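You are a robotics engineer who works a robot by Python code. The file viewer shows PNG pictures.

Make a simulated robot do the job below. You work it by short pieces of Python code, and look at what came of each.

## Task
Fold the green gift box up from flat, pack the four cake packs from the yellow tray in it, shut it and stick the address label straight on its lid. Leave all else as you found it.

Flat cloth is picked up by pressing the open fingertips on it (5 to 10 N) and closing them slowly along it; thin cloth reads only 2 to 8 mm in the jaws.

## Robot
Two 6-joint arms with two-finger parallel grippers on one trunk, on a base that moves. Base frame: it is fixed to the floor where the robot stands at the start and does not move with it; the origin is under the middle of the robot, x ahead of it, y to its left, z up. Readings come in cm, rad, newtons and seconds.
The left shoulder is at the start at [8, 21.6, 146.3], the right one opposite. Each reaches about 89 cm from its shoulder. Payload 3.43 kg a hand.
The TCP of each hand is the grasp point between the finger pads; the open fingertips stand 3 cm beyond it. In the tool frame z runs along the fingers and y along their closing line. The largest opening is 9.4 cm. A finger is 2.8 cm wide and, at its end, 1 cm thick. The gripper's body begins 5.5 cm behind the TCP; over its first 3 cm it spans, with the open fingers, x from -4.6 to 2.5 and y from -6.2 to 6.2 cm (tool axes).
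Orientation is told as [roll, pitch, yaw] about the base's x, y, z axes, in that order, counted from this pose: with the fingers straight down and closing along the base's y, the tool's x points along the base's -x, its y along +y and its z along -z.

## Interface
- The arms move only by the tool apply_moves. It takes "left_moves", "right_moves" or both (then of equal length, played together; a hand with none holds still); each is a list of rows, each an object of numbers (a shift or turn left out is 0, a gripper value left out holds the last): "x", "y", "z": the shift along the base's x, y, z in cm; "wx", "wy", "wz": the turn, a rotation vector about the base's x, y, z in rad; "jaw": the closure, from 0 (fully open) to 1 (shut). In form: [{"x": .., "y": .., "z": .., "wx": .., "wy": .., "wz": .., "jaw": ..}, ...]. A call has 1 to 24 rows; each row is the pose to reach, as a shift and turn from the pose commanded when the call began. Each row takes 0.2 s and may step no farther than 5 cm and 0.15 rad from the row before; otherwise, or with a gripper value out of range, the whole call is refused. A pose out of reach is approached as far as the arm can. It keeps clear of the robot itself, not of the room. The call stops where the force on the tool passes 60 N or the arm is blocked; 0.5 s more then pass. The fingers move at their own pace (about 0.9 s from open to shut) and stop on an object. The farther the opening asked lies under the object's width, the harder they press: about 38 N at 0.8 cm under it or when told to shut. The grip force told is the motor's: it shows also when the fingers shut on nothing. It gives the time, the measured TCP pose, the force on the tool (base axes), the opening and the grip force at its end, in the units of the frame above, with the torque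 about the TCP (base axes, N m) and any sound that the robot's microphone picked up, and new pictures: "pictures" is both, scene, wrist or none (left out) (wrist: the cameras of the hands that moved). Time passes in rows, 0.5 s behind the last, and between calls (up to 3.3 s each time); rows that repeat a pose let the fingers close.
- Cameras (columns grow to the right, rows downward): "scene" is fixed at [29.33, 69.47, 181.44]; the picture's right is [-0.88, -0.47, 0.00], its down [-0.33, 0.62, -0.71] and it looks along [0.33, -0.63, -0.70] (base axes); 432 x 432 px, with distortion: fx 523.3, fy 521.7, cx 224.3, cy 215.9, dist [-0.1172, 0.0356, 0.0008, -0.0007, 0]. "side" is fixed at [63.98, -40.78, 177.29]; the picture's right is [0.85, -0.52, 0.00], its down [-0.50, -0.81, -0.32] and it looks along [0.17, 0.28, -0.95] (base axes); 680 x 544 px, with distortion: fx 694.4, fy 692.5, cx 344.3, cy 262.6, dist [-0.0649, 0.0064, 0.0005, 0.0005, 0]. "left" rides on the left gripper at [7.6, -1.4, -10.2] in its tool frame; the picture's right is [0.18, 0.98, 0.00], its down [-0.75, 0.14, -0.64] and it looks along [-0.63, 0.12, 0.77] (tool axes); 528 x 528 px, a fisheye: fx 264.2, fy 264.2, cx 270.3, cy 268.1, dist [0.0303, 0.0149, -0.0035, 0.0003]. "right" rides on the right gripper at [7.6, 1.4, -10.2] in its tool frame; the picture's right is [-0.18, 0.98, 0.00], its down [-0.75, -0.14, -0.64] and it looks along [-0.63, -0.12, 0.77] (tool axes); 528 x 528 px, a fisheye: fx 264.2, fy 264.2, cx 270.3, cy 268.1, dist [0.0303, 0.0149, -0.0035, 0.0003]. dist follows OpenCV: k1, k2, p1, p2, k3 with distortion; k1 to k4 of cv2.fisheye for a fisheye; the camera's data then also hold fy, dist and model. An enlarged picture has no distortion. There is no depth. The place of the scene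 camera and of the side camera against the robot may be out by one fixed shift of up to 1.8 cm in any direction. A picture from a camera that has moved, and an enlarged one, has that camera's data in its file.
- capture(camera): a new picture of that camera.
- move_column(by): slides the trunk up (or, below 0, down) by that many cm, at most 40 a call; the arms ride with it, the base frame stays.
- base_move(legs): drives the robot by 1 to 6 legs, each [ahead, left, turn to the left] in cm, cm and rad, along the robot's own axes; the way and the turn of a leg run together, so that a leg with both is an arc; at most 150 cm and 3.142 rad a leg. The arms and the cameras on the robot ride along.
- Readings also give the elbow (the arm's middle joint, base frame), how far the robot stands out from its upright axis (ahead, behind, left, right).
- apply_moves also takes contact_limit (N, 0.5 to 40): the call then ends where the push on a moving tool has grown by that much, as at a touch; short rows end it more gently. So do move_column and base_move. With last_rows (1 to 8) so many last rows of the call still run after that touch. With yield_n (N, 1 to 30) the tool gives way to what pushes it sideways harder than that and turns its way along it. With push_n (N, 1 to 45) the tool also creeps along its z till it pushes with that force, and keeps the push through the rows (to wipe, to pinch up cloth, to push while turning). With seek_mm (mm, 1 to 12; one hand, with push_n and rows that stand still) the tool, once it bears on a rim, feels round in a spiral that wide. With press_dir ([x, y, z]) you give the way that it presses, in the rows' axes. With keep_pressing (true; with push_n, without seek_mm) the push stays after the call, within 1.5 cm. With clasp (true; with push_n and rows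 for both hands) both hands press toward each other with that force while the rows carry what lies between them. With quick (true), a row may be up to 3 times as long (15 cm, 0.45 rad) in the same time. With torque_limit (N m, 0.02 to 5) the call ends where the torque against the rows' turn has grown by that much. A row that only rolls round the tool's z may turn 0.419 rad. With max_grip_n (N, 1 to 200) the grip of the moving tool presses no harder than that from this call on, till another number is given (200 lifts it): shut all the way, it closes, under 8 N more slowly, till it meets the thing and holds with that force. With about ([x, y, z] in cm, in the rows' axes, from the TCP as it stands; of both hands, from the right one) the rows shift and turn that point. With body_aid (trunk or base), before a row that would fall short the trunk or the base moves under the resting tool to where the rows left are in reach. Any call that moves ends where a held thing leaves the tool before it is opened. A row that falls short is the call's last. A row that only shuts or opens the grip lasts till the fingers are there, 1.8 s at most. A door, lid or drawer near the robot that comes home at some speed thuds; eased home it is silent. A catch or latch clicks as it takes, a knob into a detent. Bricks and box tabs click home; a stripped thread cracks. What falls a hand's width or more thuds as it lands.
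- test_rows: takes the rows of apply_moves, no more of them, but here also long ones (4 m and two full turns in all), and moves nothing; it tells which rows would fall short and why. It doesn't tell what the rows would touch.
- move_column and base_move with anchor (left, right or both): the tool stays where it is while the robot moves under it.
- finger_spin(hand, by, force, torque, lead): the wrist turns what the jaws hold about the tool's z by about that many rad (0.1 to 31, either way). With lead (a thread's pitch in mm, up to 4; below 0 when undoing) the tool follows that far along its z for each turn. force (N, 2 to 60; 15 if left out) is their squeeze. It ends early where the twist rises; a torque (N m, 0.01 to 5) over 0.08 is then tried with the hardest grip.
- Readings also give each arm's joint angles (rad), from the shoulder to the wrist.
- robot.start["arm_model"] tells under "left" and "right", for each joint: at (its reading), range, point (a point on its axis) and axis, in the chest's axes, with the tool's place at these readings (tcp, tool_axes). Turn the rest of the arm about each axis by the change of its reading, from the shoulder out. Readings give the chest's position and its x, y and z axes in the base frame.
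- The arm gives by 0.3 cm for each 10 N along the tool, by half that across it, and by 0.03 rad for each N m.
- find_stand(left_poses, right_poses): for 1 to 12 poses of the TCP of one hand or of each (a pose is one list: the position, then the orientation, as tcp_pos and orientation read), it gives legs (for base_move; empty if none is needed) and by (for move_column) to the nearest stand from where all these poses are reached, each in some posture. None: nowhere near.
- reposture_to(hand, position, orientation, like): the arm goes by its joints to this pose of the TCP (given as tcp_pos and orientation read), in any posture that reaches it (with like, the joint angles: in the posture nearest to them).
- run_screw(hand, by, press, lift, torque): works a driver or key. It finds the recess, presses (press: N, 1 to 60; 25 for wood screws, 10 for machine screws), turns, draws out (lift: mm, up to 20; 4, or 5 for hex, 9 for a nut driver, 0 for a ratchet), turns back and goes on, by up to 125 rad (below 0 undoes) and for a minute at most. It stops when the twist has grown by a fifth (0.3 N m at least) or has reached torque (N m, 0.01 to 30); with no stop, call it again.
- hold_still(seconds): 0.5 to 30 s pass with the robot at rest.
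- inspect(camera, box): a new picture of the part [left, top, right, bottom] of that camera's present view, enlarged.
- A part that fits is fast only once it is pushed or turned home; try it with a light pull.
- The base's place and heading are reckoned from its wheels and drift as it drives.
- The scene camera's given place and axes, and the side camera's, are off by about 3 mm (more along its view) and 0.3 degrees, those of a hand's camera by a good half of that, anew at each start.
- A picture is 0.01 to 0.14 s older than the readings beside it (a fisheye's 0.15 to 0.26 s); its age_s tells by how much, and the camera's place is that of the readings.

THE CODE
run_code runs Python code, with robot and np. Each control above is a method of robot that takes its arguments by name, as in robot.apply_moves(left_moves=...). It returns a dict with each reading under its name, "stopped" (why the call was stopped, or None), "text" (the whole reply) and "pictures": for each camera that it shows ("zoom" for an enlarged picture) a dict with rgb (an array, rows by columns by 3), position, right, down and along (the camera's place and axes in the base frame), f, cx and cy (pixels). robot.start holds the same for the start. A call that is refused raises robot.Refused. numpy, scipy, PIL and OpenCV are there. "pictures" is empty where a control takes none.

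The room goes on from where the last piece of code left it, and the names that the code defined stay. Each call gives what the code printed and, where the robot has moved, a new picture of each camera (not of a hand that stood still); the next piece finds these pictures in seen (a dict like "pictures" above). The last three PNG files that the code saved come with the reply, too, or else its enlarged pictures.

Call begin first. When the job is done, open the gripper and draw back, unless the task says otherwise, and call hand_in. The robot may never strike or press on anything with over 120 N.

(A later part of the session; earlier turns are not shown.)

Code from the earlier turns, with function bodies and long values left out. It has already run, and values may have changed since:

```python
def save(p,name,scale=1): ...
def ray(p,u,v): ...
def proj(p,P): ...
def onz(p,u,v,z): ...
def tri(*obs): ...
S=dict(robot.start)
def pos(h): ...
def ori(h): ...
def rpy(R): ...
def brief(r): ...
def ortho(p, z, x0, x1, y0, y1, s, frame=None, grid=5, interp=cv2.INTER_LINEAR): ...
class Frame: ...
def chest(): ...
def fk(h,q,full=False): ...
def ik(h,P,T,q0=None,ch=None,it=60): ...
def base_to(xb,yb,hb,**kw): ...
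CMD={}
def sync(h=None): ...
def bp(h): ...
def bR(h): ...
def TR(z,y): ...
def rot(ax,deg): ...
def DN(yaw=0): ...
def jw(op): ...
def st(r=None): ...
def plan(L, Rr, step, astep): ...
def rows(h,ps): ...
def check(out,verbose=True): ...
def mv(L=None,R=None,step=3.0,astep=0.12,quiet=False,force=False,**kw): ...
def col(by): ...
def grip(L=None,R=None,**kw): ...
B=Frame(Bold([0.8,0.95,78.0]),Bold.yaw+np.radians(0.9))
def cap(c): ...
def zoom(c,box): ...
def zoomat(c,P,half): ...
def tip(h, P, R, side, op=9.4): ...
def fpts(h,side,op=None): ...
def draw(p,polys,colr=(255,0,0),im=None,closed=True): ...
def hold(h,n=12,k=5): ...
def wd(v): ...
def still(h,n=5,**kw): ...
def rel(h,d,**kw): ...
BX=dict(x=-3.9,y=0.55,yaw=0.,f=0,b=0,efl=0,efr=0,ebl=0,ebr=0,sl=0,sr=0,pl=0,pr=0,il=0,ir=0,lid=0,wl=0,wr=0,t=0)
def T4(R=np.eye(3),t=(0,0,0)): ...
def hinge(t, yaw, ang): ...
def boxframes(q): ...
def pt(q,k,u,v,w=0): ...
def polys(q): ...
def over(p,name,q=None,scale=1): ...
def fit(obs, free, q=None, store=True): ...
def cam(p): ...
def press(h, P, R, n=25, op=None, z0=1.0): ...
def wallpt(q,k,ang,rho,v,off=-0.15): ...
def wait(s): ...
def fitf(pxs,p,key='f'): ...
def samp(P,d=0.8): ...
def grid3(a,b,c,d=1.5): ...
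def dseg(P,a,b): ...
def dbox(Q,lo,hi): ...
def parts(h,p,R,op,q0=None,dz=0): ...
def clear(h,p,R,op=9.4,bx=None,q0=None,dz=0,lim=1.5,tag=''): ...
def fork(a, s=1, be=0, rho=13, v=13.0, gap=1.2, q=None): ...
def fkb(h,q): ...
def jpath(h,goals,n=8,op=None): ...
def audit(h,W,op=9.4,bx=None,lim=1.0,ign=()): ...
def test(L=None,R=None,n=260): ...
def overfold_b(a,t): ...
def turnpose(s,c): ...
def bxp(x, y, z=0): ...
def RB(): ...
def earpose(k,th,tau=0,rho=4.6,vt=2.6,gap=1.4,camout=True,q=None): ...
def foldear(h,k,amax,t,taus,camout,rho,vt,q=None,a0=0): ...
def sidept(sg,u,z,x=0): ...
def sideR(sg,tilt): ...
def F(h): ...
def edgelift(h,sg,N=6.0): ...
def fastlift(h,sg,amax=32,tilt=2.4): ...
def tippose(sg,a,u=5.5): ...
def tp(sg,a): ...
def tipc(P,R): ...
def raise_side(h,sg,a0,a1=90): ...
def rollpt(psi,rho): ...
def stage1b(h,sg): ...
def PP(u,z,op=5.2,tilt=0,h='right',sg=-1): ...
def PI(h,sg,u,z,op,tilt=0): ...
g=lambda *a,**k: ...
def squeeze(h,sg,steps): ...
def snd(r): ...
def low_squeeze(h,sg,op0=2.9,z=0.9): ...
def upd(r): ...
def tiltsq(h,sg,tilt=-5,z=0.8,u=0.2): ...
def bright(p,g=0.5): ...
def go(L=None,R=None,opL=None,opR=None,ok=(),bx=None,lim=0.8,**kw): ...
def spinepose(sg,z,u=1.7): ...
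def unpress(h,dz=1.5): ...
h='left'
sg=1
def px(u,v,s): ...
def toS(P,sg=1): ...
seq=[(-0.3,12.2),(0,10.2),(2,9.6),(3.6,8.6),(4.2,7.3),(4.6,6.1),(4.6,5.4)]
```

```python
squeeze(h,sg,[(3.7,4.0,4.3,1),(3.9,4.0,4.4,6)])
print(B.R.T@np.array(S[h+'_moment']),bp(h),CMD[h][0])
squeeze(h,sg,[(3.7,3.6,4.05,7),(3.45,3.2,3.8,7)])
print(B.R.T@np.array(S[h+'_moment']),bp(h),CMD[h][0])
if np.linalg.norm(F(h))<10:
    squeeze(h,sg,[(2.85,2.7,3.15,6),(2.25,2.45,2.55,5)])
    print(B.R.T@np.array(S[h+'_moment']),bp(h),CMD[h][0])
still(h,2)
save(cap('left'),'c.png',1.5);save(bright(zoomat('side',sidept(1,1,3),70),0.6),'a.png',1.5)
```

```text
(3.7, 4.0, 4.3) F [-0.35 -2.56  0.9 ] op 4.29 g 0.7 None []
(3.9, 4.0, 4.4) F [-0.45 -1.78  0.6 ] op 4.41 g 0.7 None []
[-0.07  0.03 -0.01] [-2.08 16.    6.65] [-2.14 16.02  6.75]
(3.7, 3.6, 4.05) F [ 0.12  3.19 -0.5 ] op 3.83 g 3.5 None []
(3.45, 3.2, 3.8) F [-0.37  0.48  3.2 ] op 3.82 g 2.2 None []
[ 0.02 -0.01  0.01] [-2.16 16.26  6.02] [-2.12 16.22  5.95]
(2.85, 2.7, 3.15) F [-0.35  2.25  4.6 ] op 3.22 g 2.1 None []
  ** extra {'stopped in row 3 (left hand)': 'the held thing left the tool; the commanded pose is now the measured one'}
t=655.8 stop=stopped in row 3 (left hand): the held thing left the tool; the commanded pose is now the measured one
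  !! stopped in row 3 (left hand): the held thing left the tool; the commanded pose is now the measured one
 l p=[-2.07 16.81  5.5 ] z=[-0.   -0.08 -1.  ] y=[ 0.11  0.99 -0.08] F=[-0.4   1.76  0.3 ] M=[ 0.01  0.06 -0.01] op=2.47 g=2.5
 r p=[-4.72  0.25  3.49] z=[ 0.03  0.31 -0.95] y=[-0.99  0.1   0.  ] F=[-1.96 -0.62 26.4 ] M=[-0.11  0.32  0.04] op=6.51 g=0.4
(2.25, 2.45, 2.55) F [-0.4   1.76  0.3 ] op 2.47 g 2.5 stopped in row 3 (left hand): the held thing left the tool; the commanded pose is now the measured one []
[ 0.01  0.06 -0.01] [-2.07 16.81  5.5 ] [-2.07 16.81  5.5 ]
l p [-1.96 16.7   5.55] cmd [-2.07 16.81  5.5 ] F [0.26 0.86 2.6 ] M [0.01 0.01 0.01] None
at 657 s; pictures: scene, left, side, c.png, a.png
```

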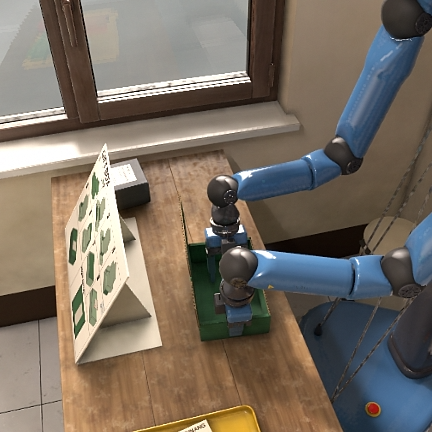

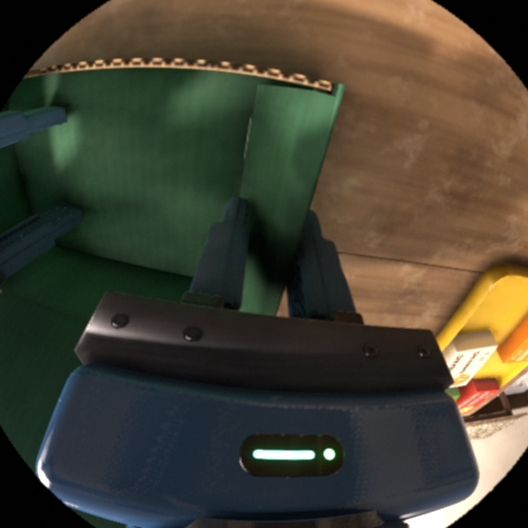

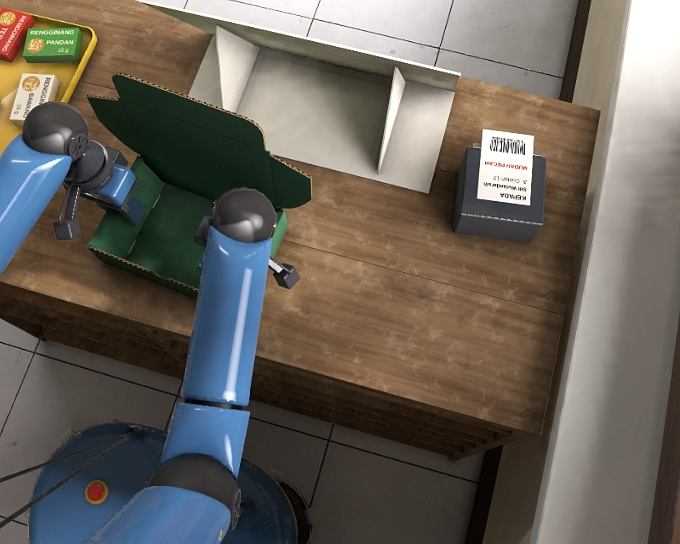

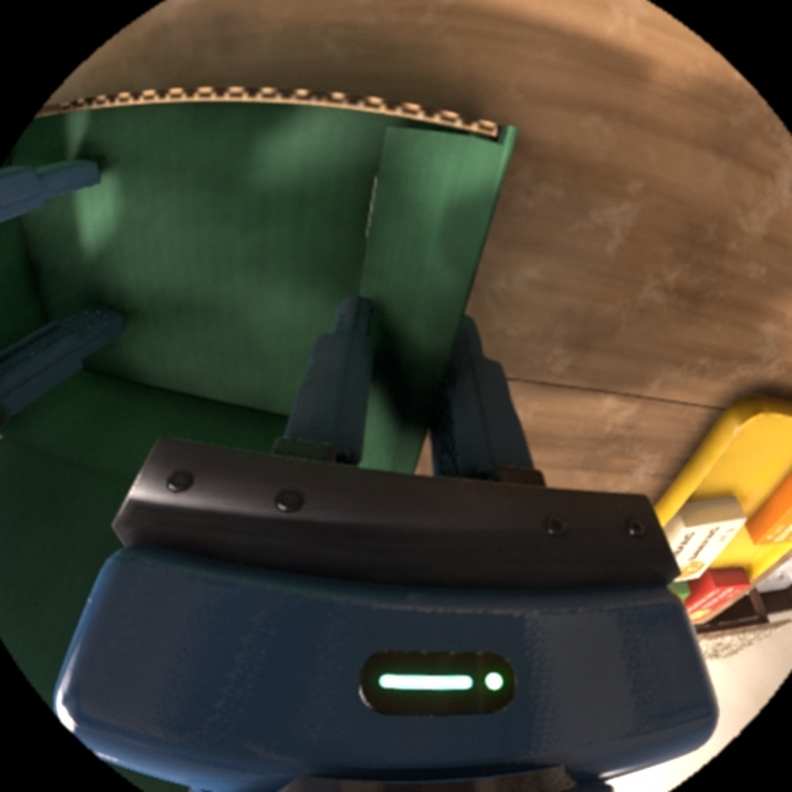

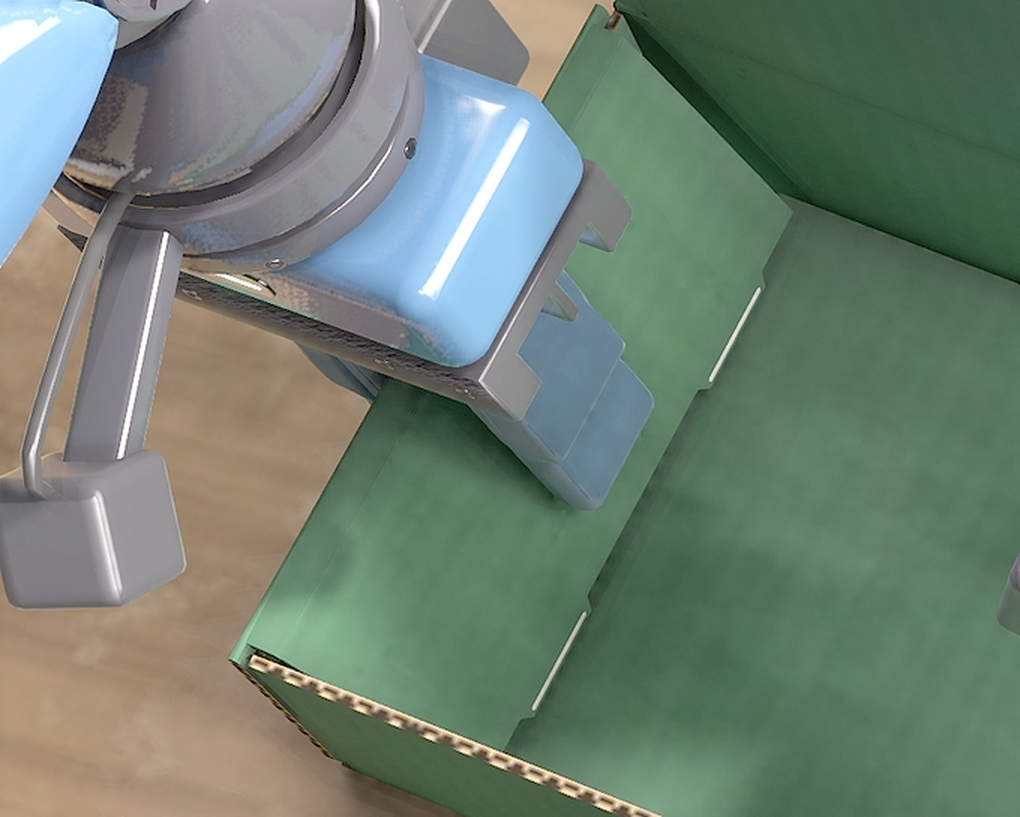

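```python
squeeze(h,sg,[(1.75,2.3,2.0,3)])
squeeze(h,sg,[(1.4,2.3,1.6,1)])
squeeze(h,sg,[(1.15,2.4,0,0)])
still(h,3);print(S[h+'_opening'],S[h+'_grip_force'])
save(cap('left'),'c.png',1.5);save(bright(zoomat('side',sidept(1,1,3),70),0.6),'a.png',1.5)
```

```text
(1.75, 2.3, 2.0) F [-2.47  2.48  7.2 ] op 2.41 g 19.6 None []
(1.4, 2.3, 1.6) F [-2.27  2.84  5.2 ] op 2.35 g 35.8 None []
(1.15, 2.4, 0) F [ 1.4 15.6  4.2] op 2.36 g 37.6 None []
l p [-1.97 16.78  5.5 ] cmd [-2.11 16.27  5.4 ] F [ 1.63 15.11  3.5 ] M [-1.33  0.18 -0.17] None
2.37 37.1
at 660 s; pictures: scene, side, c.png, a.png
```

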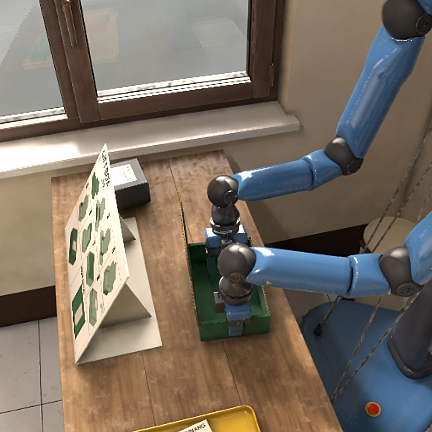

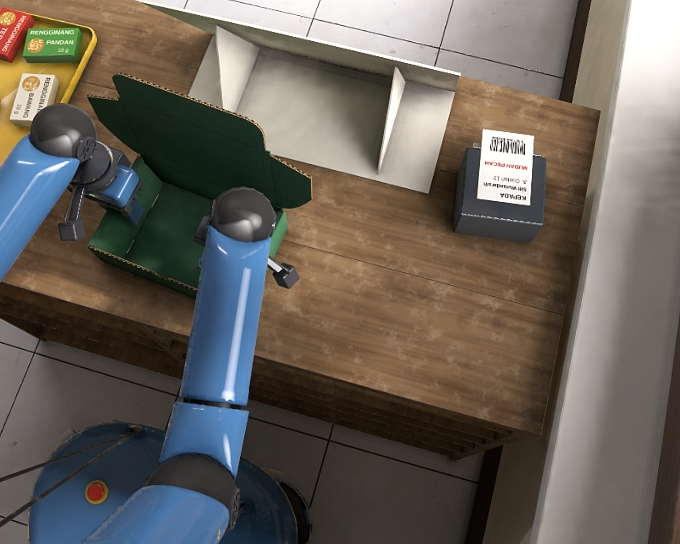

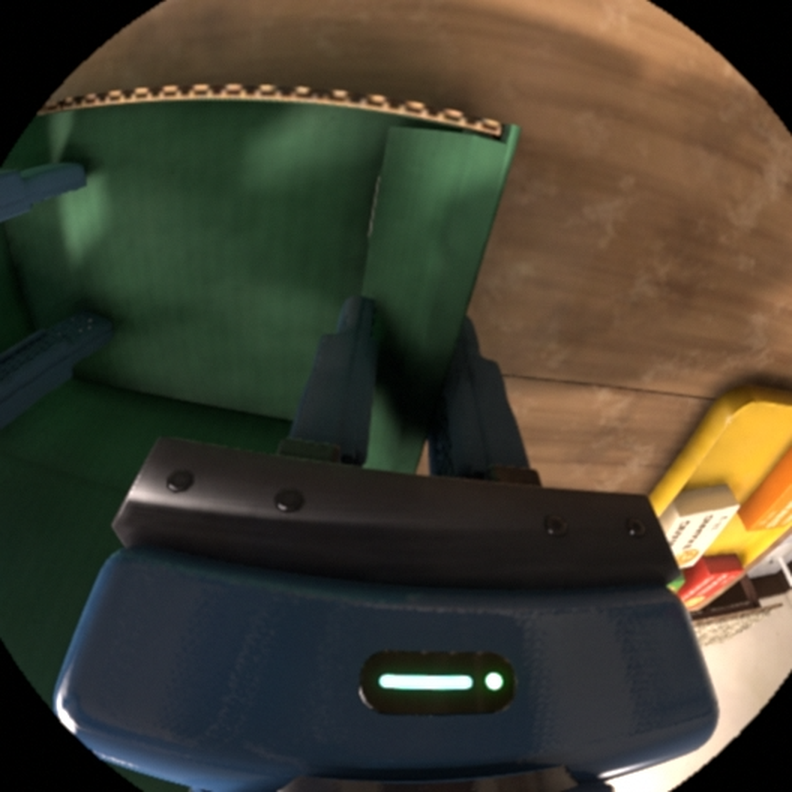

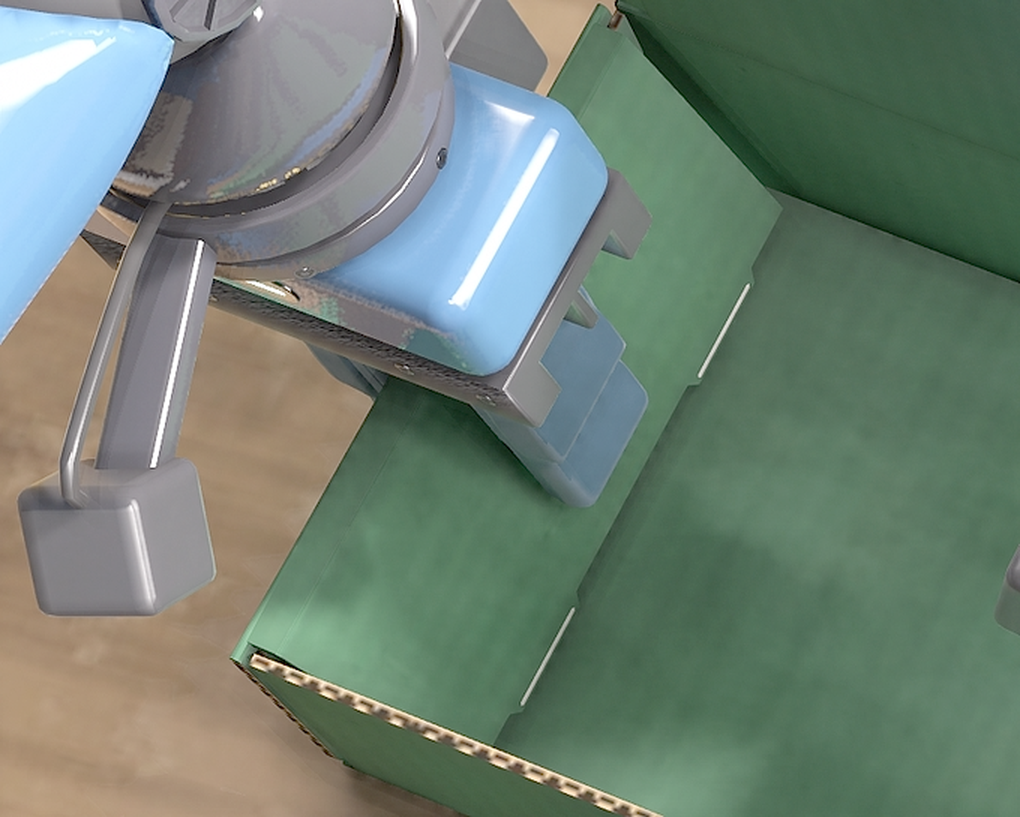

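```python
Rs=sideR(sg,4)
c=lambda u,z,t:(tipc(sidept(sg,u,z),sideR(sg,t)),sideR(sg,t))
r=mv(L=[(*c(0.9,2.4,4),0),(None,None),(None,None)],step=0.3,quiet=True);print(F(h),B.R.T@np.array(S[h+'_moment']),S[h+'_opening'],r['stopped'])
r=mv(L=[(*c(1.15,2.4,5),3.1),(None,None),(None,None),(None,None)],step=0.3,quiet=True);print(F(h),B.R.T@np.array(S[h+'_moment']),S[h+'_opening'],r['stopped'])
for u,z,op in[(1.3,1.9,3.2),(1.45,1.4,3.4),(1.5,1.0,3.5)]:
    r=mv(L=[(*c(u,z,5),op),(None,None),(None,None)],step=0.3,quiet=True);print(u,z,F(h),B.R.T@np.array(S[h+'_moment']),S[h+'_opening'],S[h+'_grip_force'],r['stopped'])
    if np.linalg.norm(F(h))>10:break
save(cap('left'),'c.png',1.5);save(bright(zoomat('side',sidept(1,1,3),70),0.6),'a.png',1.5)
```

```text
[-0.13  7.28  5.2 ] [-0.27  0.05 -0.06] 2.01 None
[0.34 0.36 0.1 ] [ 0.01 -0.01 -0.01] 3.09 None
1.3 1.9 [-0.08  2.97  2.1 ] [ 0.09  0.01 -0.01] 3.15 1.7 None
1.45 1.4 [0.12 3.19 0.8 ] [0.12 0.01 0.  ] 3.41 2.5 None
1.5 1.0 [0.84 5.26 1.3 ] [ 0.14 -0.05 -0.02] 3.52 2.8 None
at 666 s; pictures: scene, left, side, c.png, a.png
```

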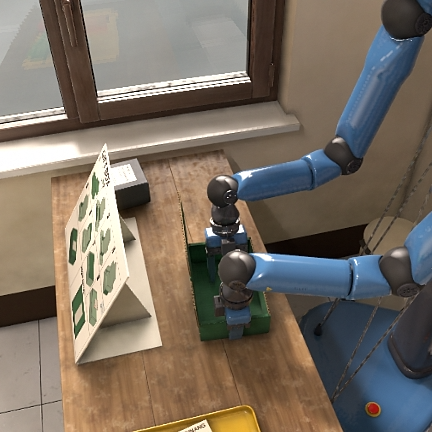

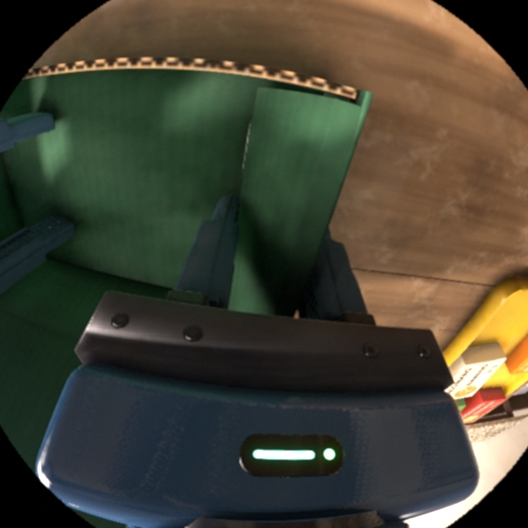

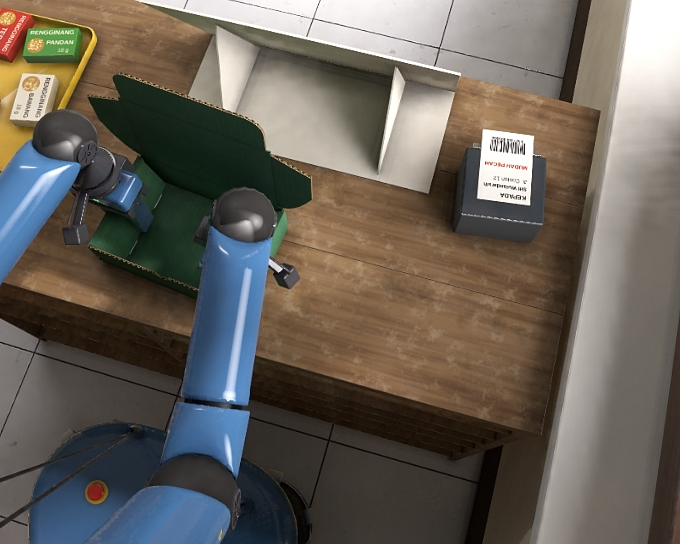

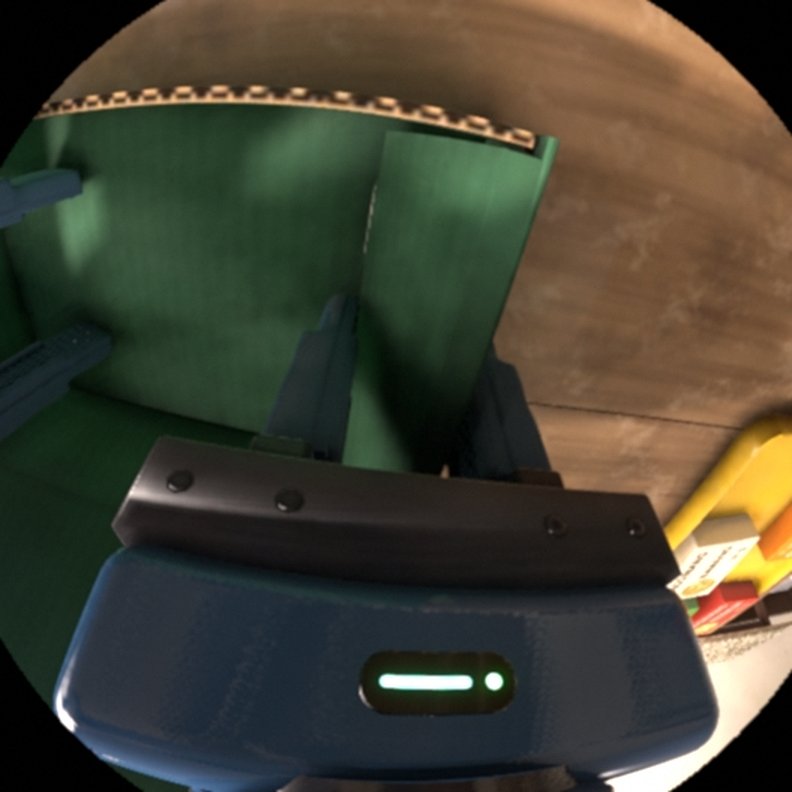

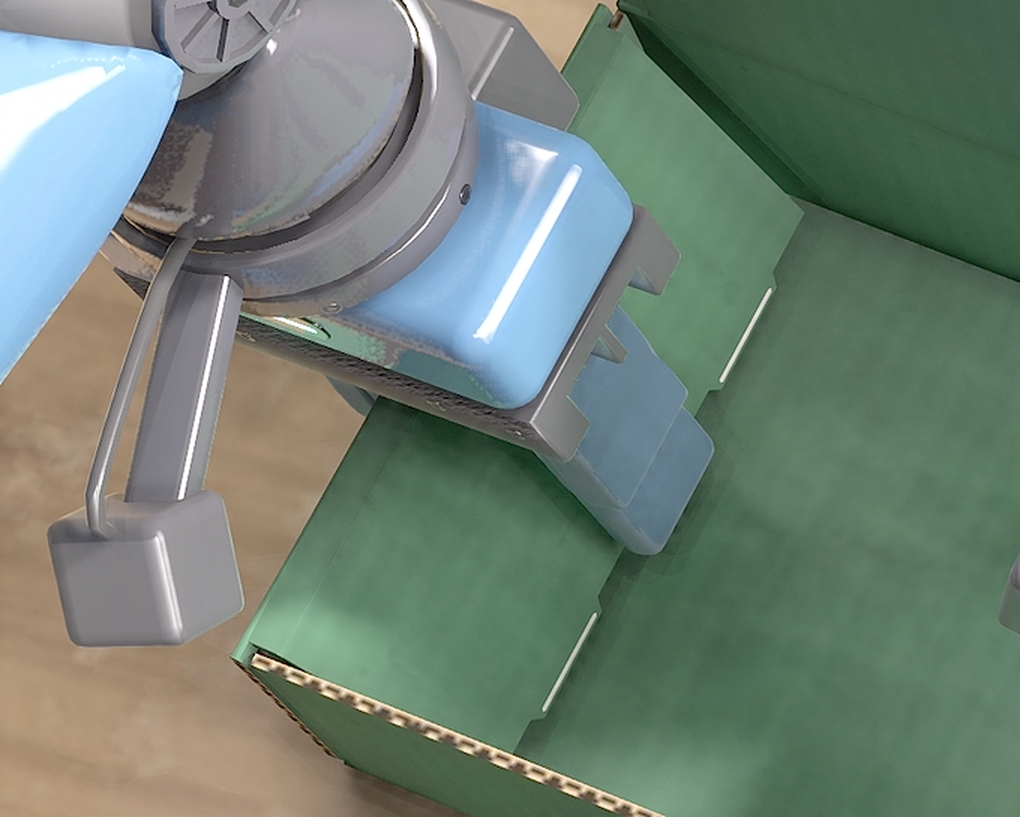

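```python
def M(h): return B.R.T@np.array(S[h+'_moment'])
for u,z,op,t in[(1.1,0.95,3.0,3),(0.8,0.95,2.4,2),(0.55,1.0,1.8,1),(0.4,1.1,0,0),(0.3,1.25,0,0)]:
    r=mv(L=[(*c(u,z,t),op),(None,None),(None,None),(None,None)],step=0.3,quiet=True);print(u,z,F(h),M(h),S[h+'_opening'],S[h+'_grip_force'],r['stopped'],snd(r))
    if np.linalg.norm(F(h))>15:break
save(cap('left'),'c.png',1.5);save(bright(zoomat('side',sidept(1,1,3),70),0.6),'a.png',1.5)
```

```text
** extra {'stopped in row 4 (left hand)': 'the held thing left the tool; the commanded pose is now the measured one'}
t=667.4 stop=stopped in row 4 (left hand): the held thing left the tool; the commanded pose is now the measured one
  !! stopped in row 4 (left hand): the held thing left the tool; the commanded pose is now the measured one
 l p=[-1.93 16.6   3.91] z=[-0.01 -0.07 -1.  ] y=[ 0.11  0.99 -0.07] F=[ 0.02 -0.71  0.4 ] M=[-0.06  0.02 -0.01] op=3.04 g=0.3
 r p=[-4.69  0.33  3.6 ] z=[ 0.03  0.3  -0.95] y=[-0.99  0.1  -0.  ] F=[-2.71 -1.84 26.8 ] M=[-0.16  0.31 -0.03] op=6.51 g=0.6
1.1 0.95 [ 0.02 -0.71  0.4 ] [-0.06  0.02 -0.01] 3.04 0.3 stopped in row 4 (left hand): the held thing left the tool; the commanded pose is now the measured one []
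0.8 0.95 [ 1.56 -0.1   0.3 ] [-0.3  -0.06  0.05] 2.63 11.3 None []
0.55 1.0 [ 4.05 -0.81  1.6 ] [-0.52 -0.    0.  ] 2.1 14.5 None []
0.4 1.1 [2.56 7.07 2.2 ] [-0.6  -0.11 -0.01] 1.51 37.5 None []
0.3 1.25 [ 2.33  2.75 -2.5 ] [-0.49 -0.04  0.01] 1.48 36.3 None []
at 672 s; pictures: scene, left, side, c.png, a.png
```

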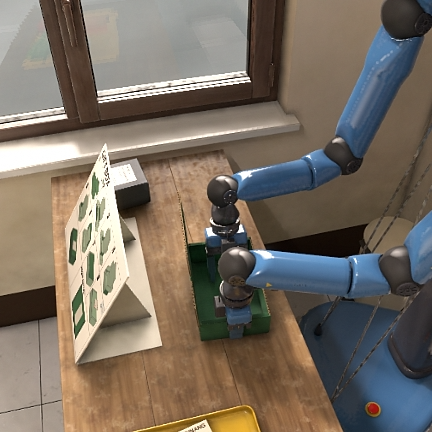

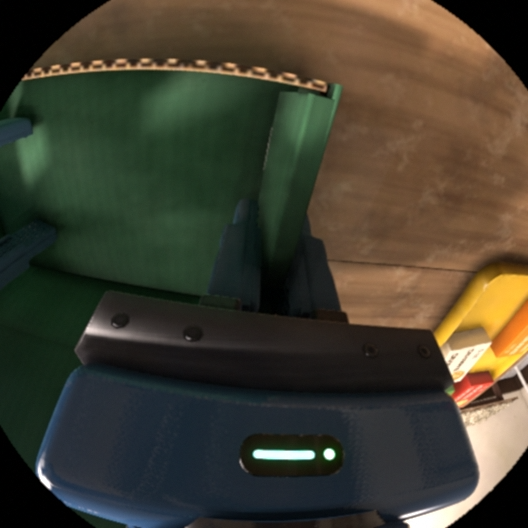

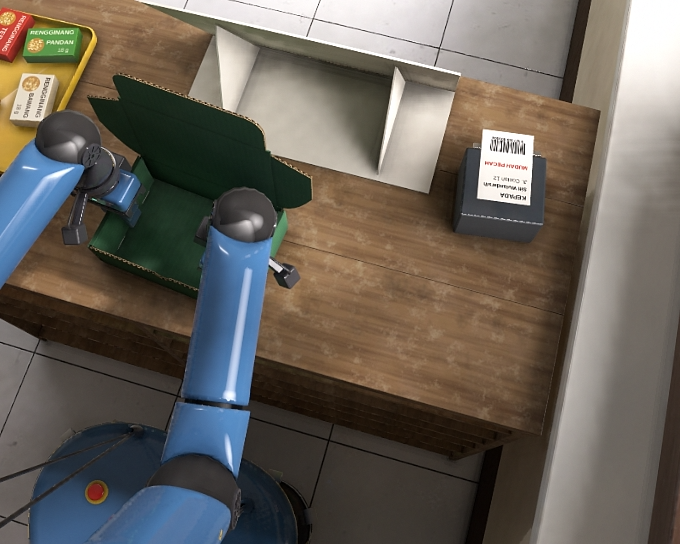

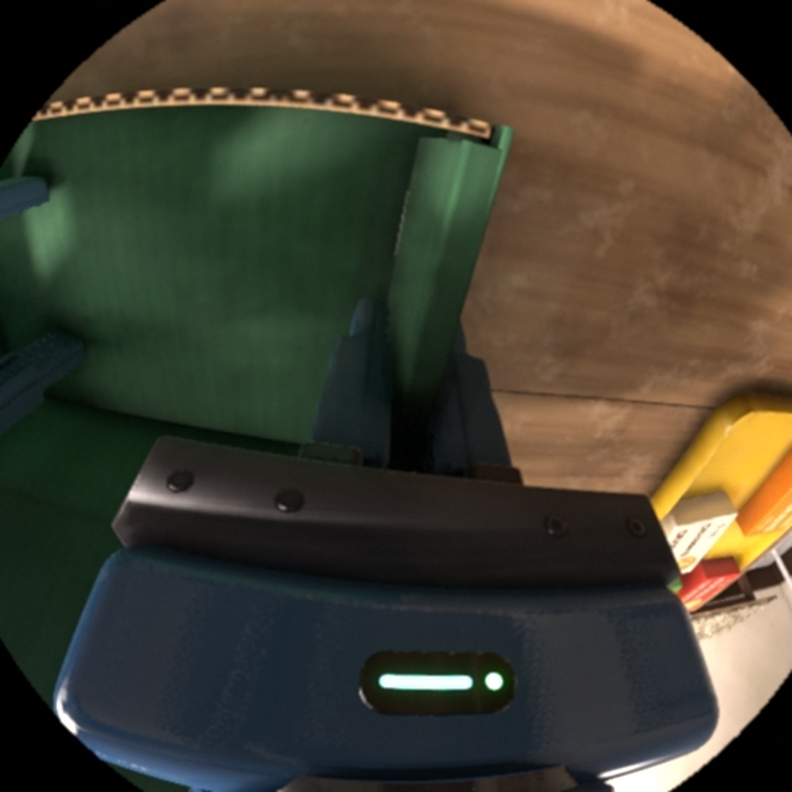

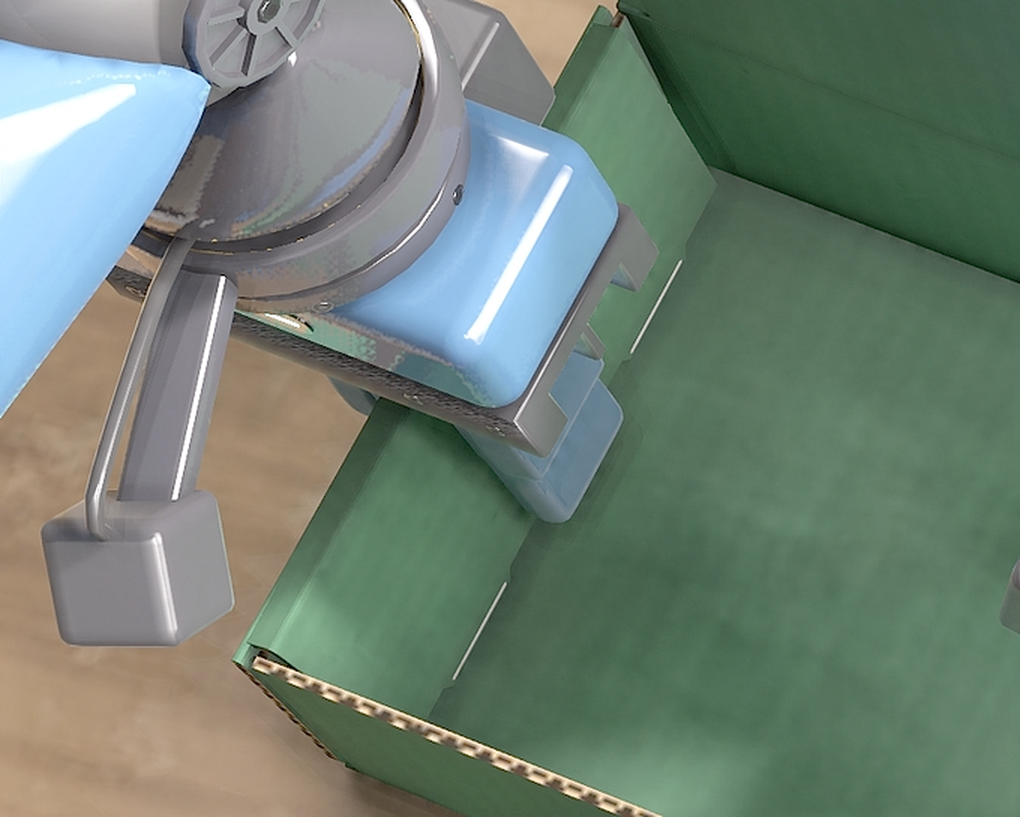

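```python
wait(6)
for u,z,op,t in[(0.45,1.1,2.4,0),(0.3,0.85,2.4,-3),(0.15,0.8,1.8,-5),(0.05,0.8,1.3,-5),(-0.05,0.8,0,-5)]:
    r=mv(L=[(*c(u,z,t),op),(None,None),(None,None),(None,None)],step=0.3,quiet=True);print(u,z,F(h),M(h),S[h+'_opening'],S[h+'_grip_force'],r['stopped'],snd(r))
    if np.linalg.norm(F(h))>15:break
save(cap('left'),'c.png',1.5);save(bright(zoomat('side',sidept(1,1,3),70),0.6),'a.png',1.5)
```

```text
0.45 1.1 [ 0.34  0.5  -0.9 ] [-0.02  0.02  0.03] 2.35 0.0 None []
0.3 0.85 [-0.14 -0.15 -1.  ] [-0.02 -0.01 -0.01] 2.35 0.2 None []
0.15 0.8 [0.85 2.5  1.2 ] [-0.14  0.03 -0.03] 1.87 1.7 None []
  ** extra {'heard': 'click, click'}
0.05 0.8 [1.73 6.49 2.7 ] [-0.43 -0.03  0.03] 1.55 11.0 None ['heard: click, click']
-0.05 0.8 [-1.26  2.02  3.2 ] [-0.94  0.01  0.02] 1.43 35.3 None []
at 684 s; pictures: scene, left, side, c.png, a.png
```

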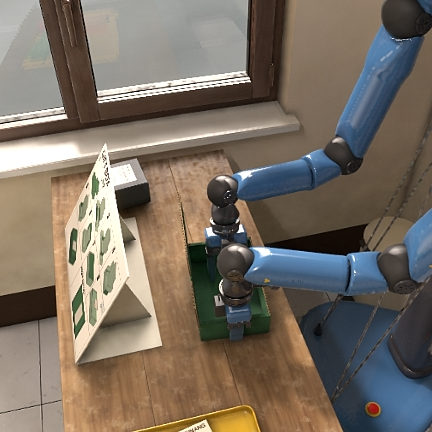

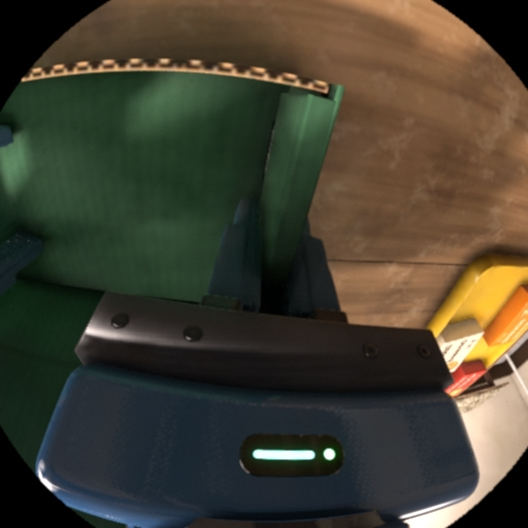

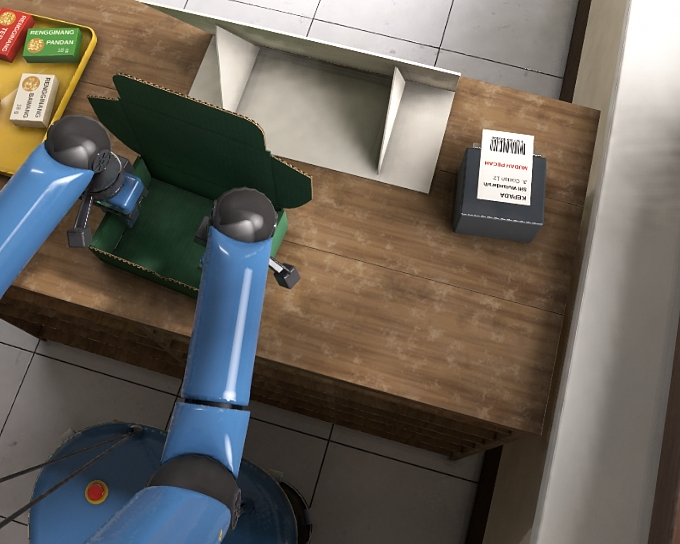

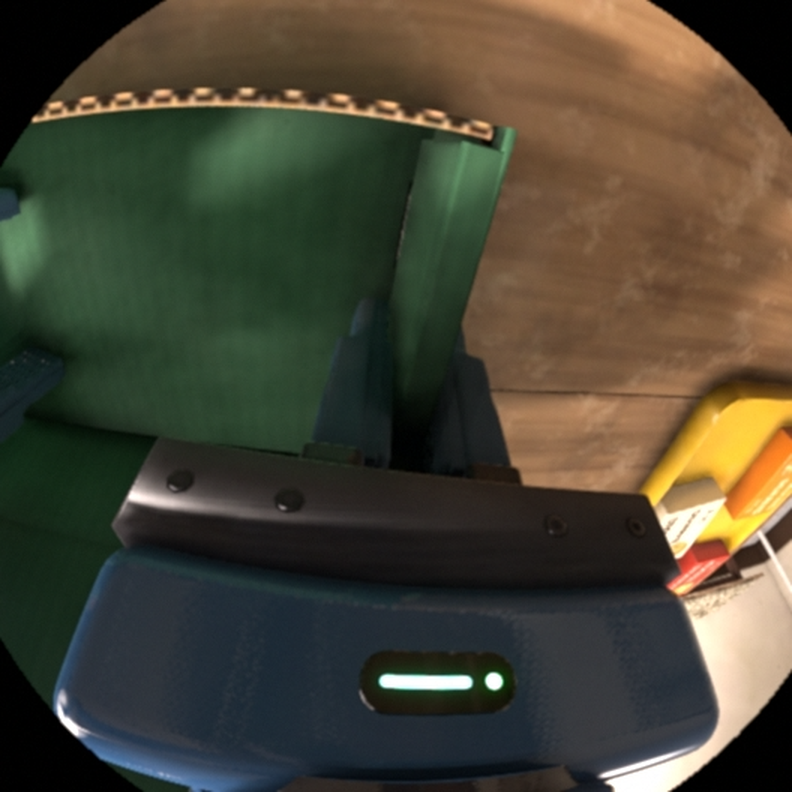

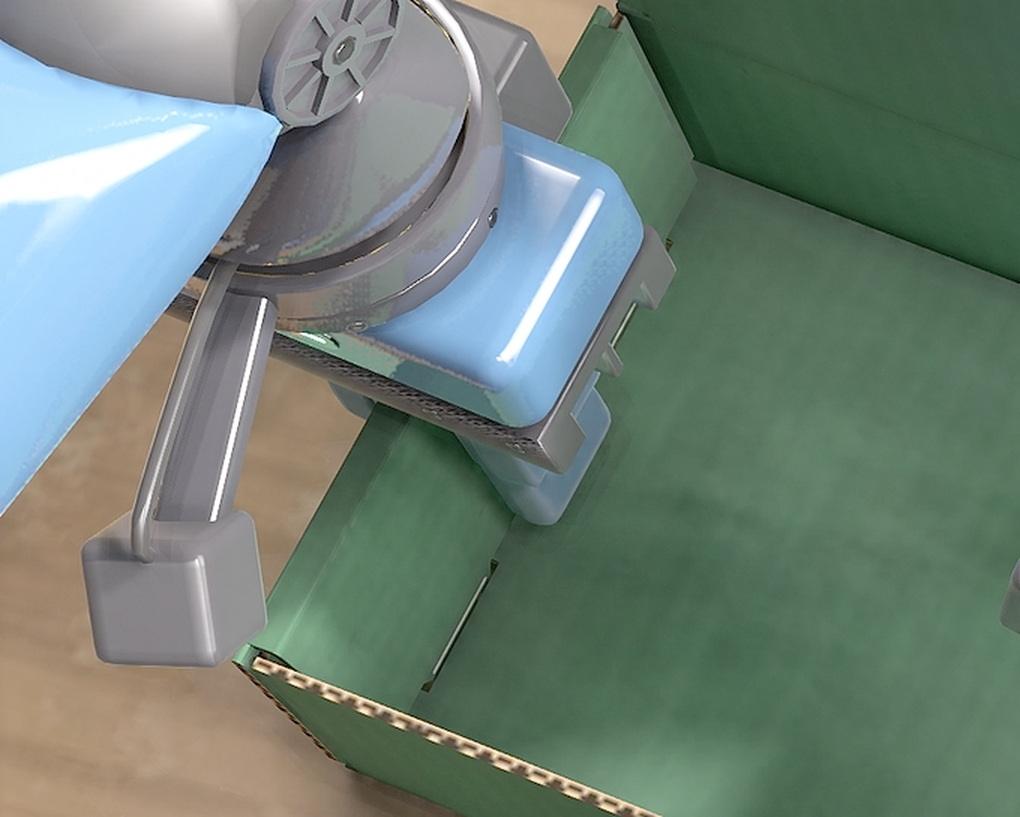

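```python
r=mv(L=[(*c(0.1,0.85,-3),0),(None,None)],step=0.3,quiet=True)
r=mv(L=[(*c(0.2,0.9,-1),3.0),(None,None),(None,None),(None,None)],step=0.3,quiet=True);print(F(h),S[h+'_opening'],r['stopped'],snd(r))
r=mv(L=[(*c(0.25,4,0),3.0),(*c(0.25,9,0),3.0),(None,None)],step=1.5,quiet=True);print(F(h),r['stopped'],snd(r))
sync('left');BX.update(sr=88,pr=92,ir=86)
W=[spinepose(sg,9.0,0.3),(None,None),(None,None)]
go(L=W,quiet=True)
save(bright(zoomat('side',sidept(1,1,3),70),0.6),'a.png',1.5);over(cap('left'),'c.png',BX,1.5)
```

```text
[ 0.07 -0.07 -0.5 ] 2.94 None []
[ 0.43 -0.27 -1.4 ] None []
audit left {}
at 691 s; pictures: scene, left, side, a.png, c.png
```

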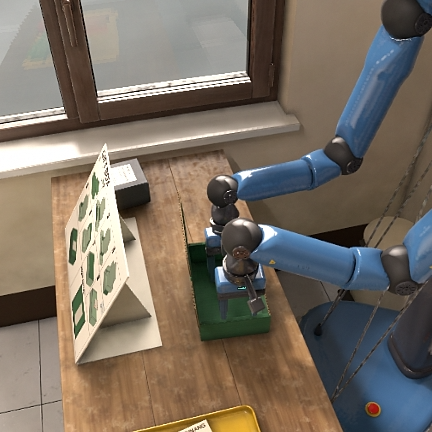

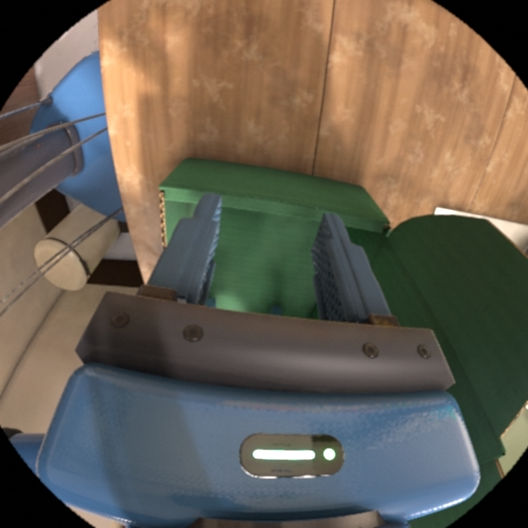

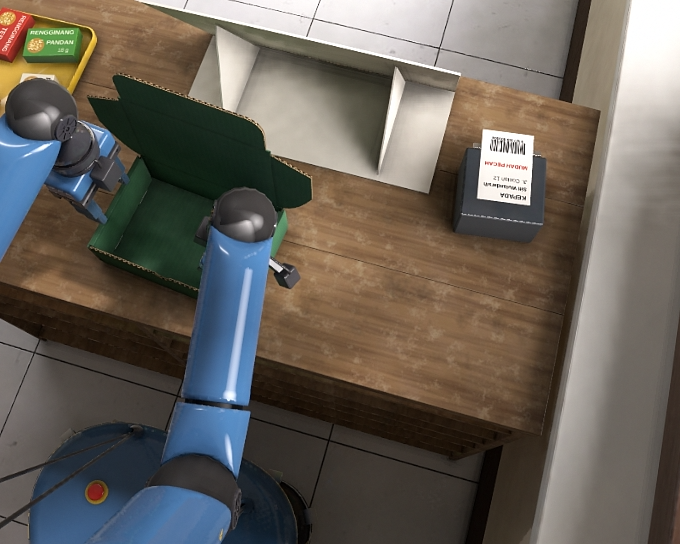

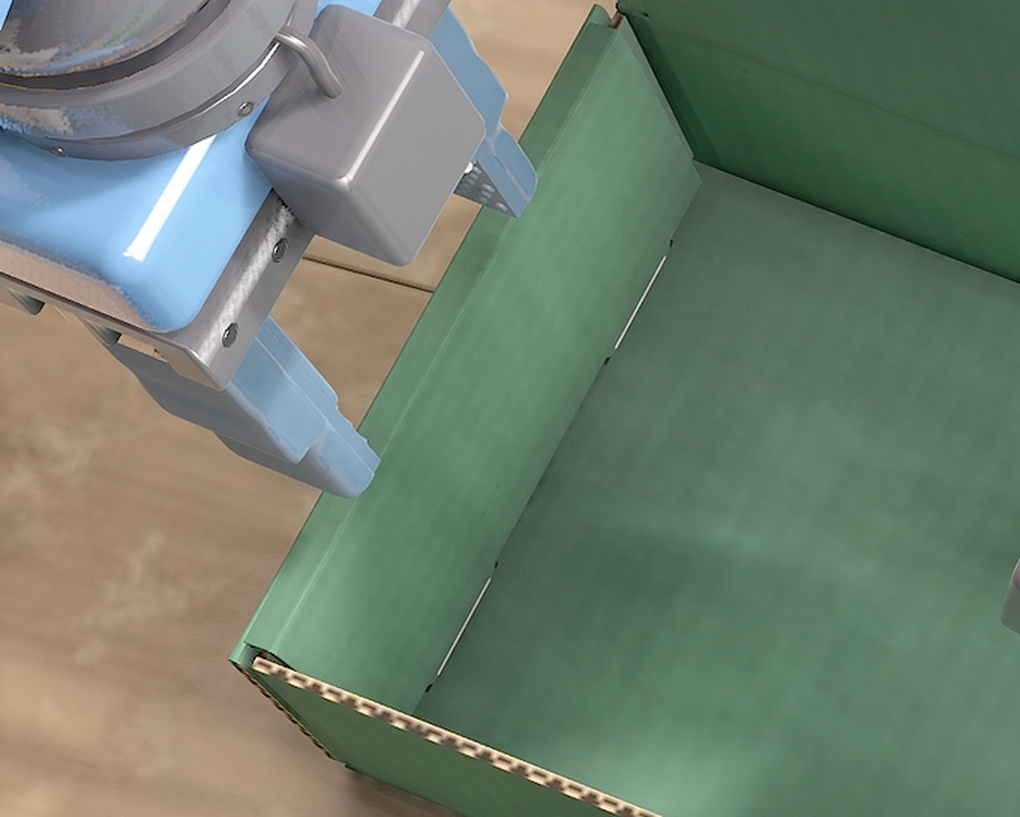

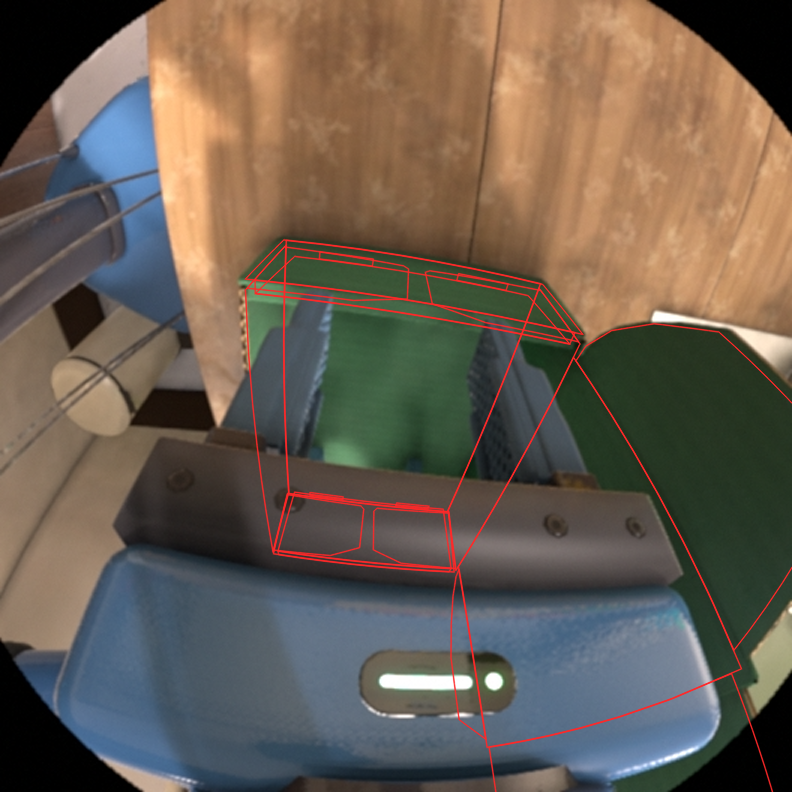

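```python
mv(L=[spinepose(sg,8.0,1.4),spinepose(sg,7.3,1.4),(None,None)],quiet=True,step=1)
for n in (8,18):
    r=mv(L=[(None,None)]*7,quiet=True,push_n=n,press_dir=wd([0,0,-1]));print(n,bp(h),F(h),r['stopped'],snd(r))
save(bright(zoomat('side',sidept(1,1,3),70),0.6),'b.png',1.5)
sync(h);rel(h,[0,0,1.5],step=0.5);mv(L=[(None,None)]*2,quiet=True);sync(h)
r=mv(L=[spinepose(sg,9.5,-3.5),(None,None),(None,None)],quiet=True);print(snd(r))
save(bright(zoomat('side',sidept(1,1,3),70),0.6),'a.png',1.5)
save(bright(zoomat('scene',sidept(-1,1,3),40),0.5),'c.png',2)
```

```text
** extra {'heard': 'click, click'}
8 [-2.72 16.14  9.89] [-2.02 -0.98  6.6 ] None ['heard: click, click']
18 [-2.75 16.08  9.78] [-2.34  0.15 16.2 ] None []
[]
at 697 s; pictures: scene, left, side, b.png, a.png, c.png
```

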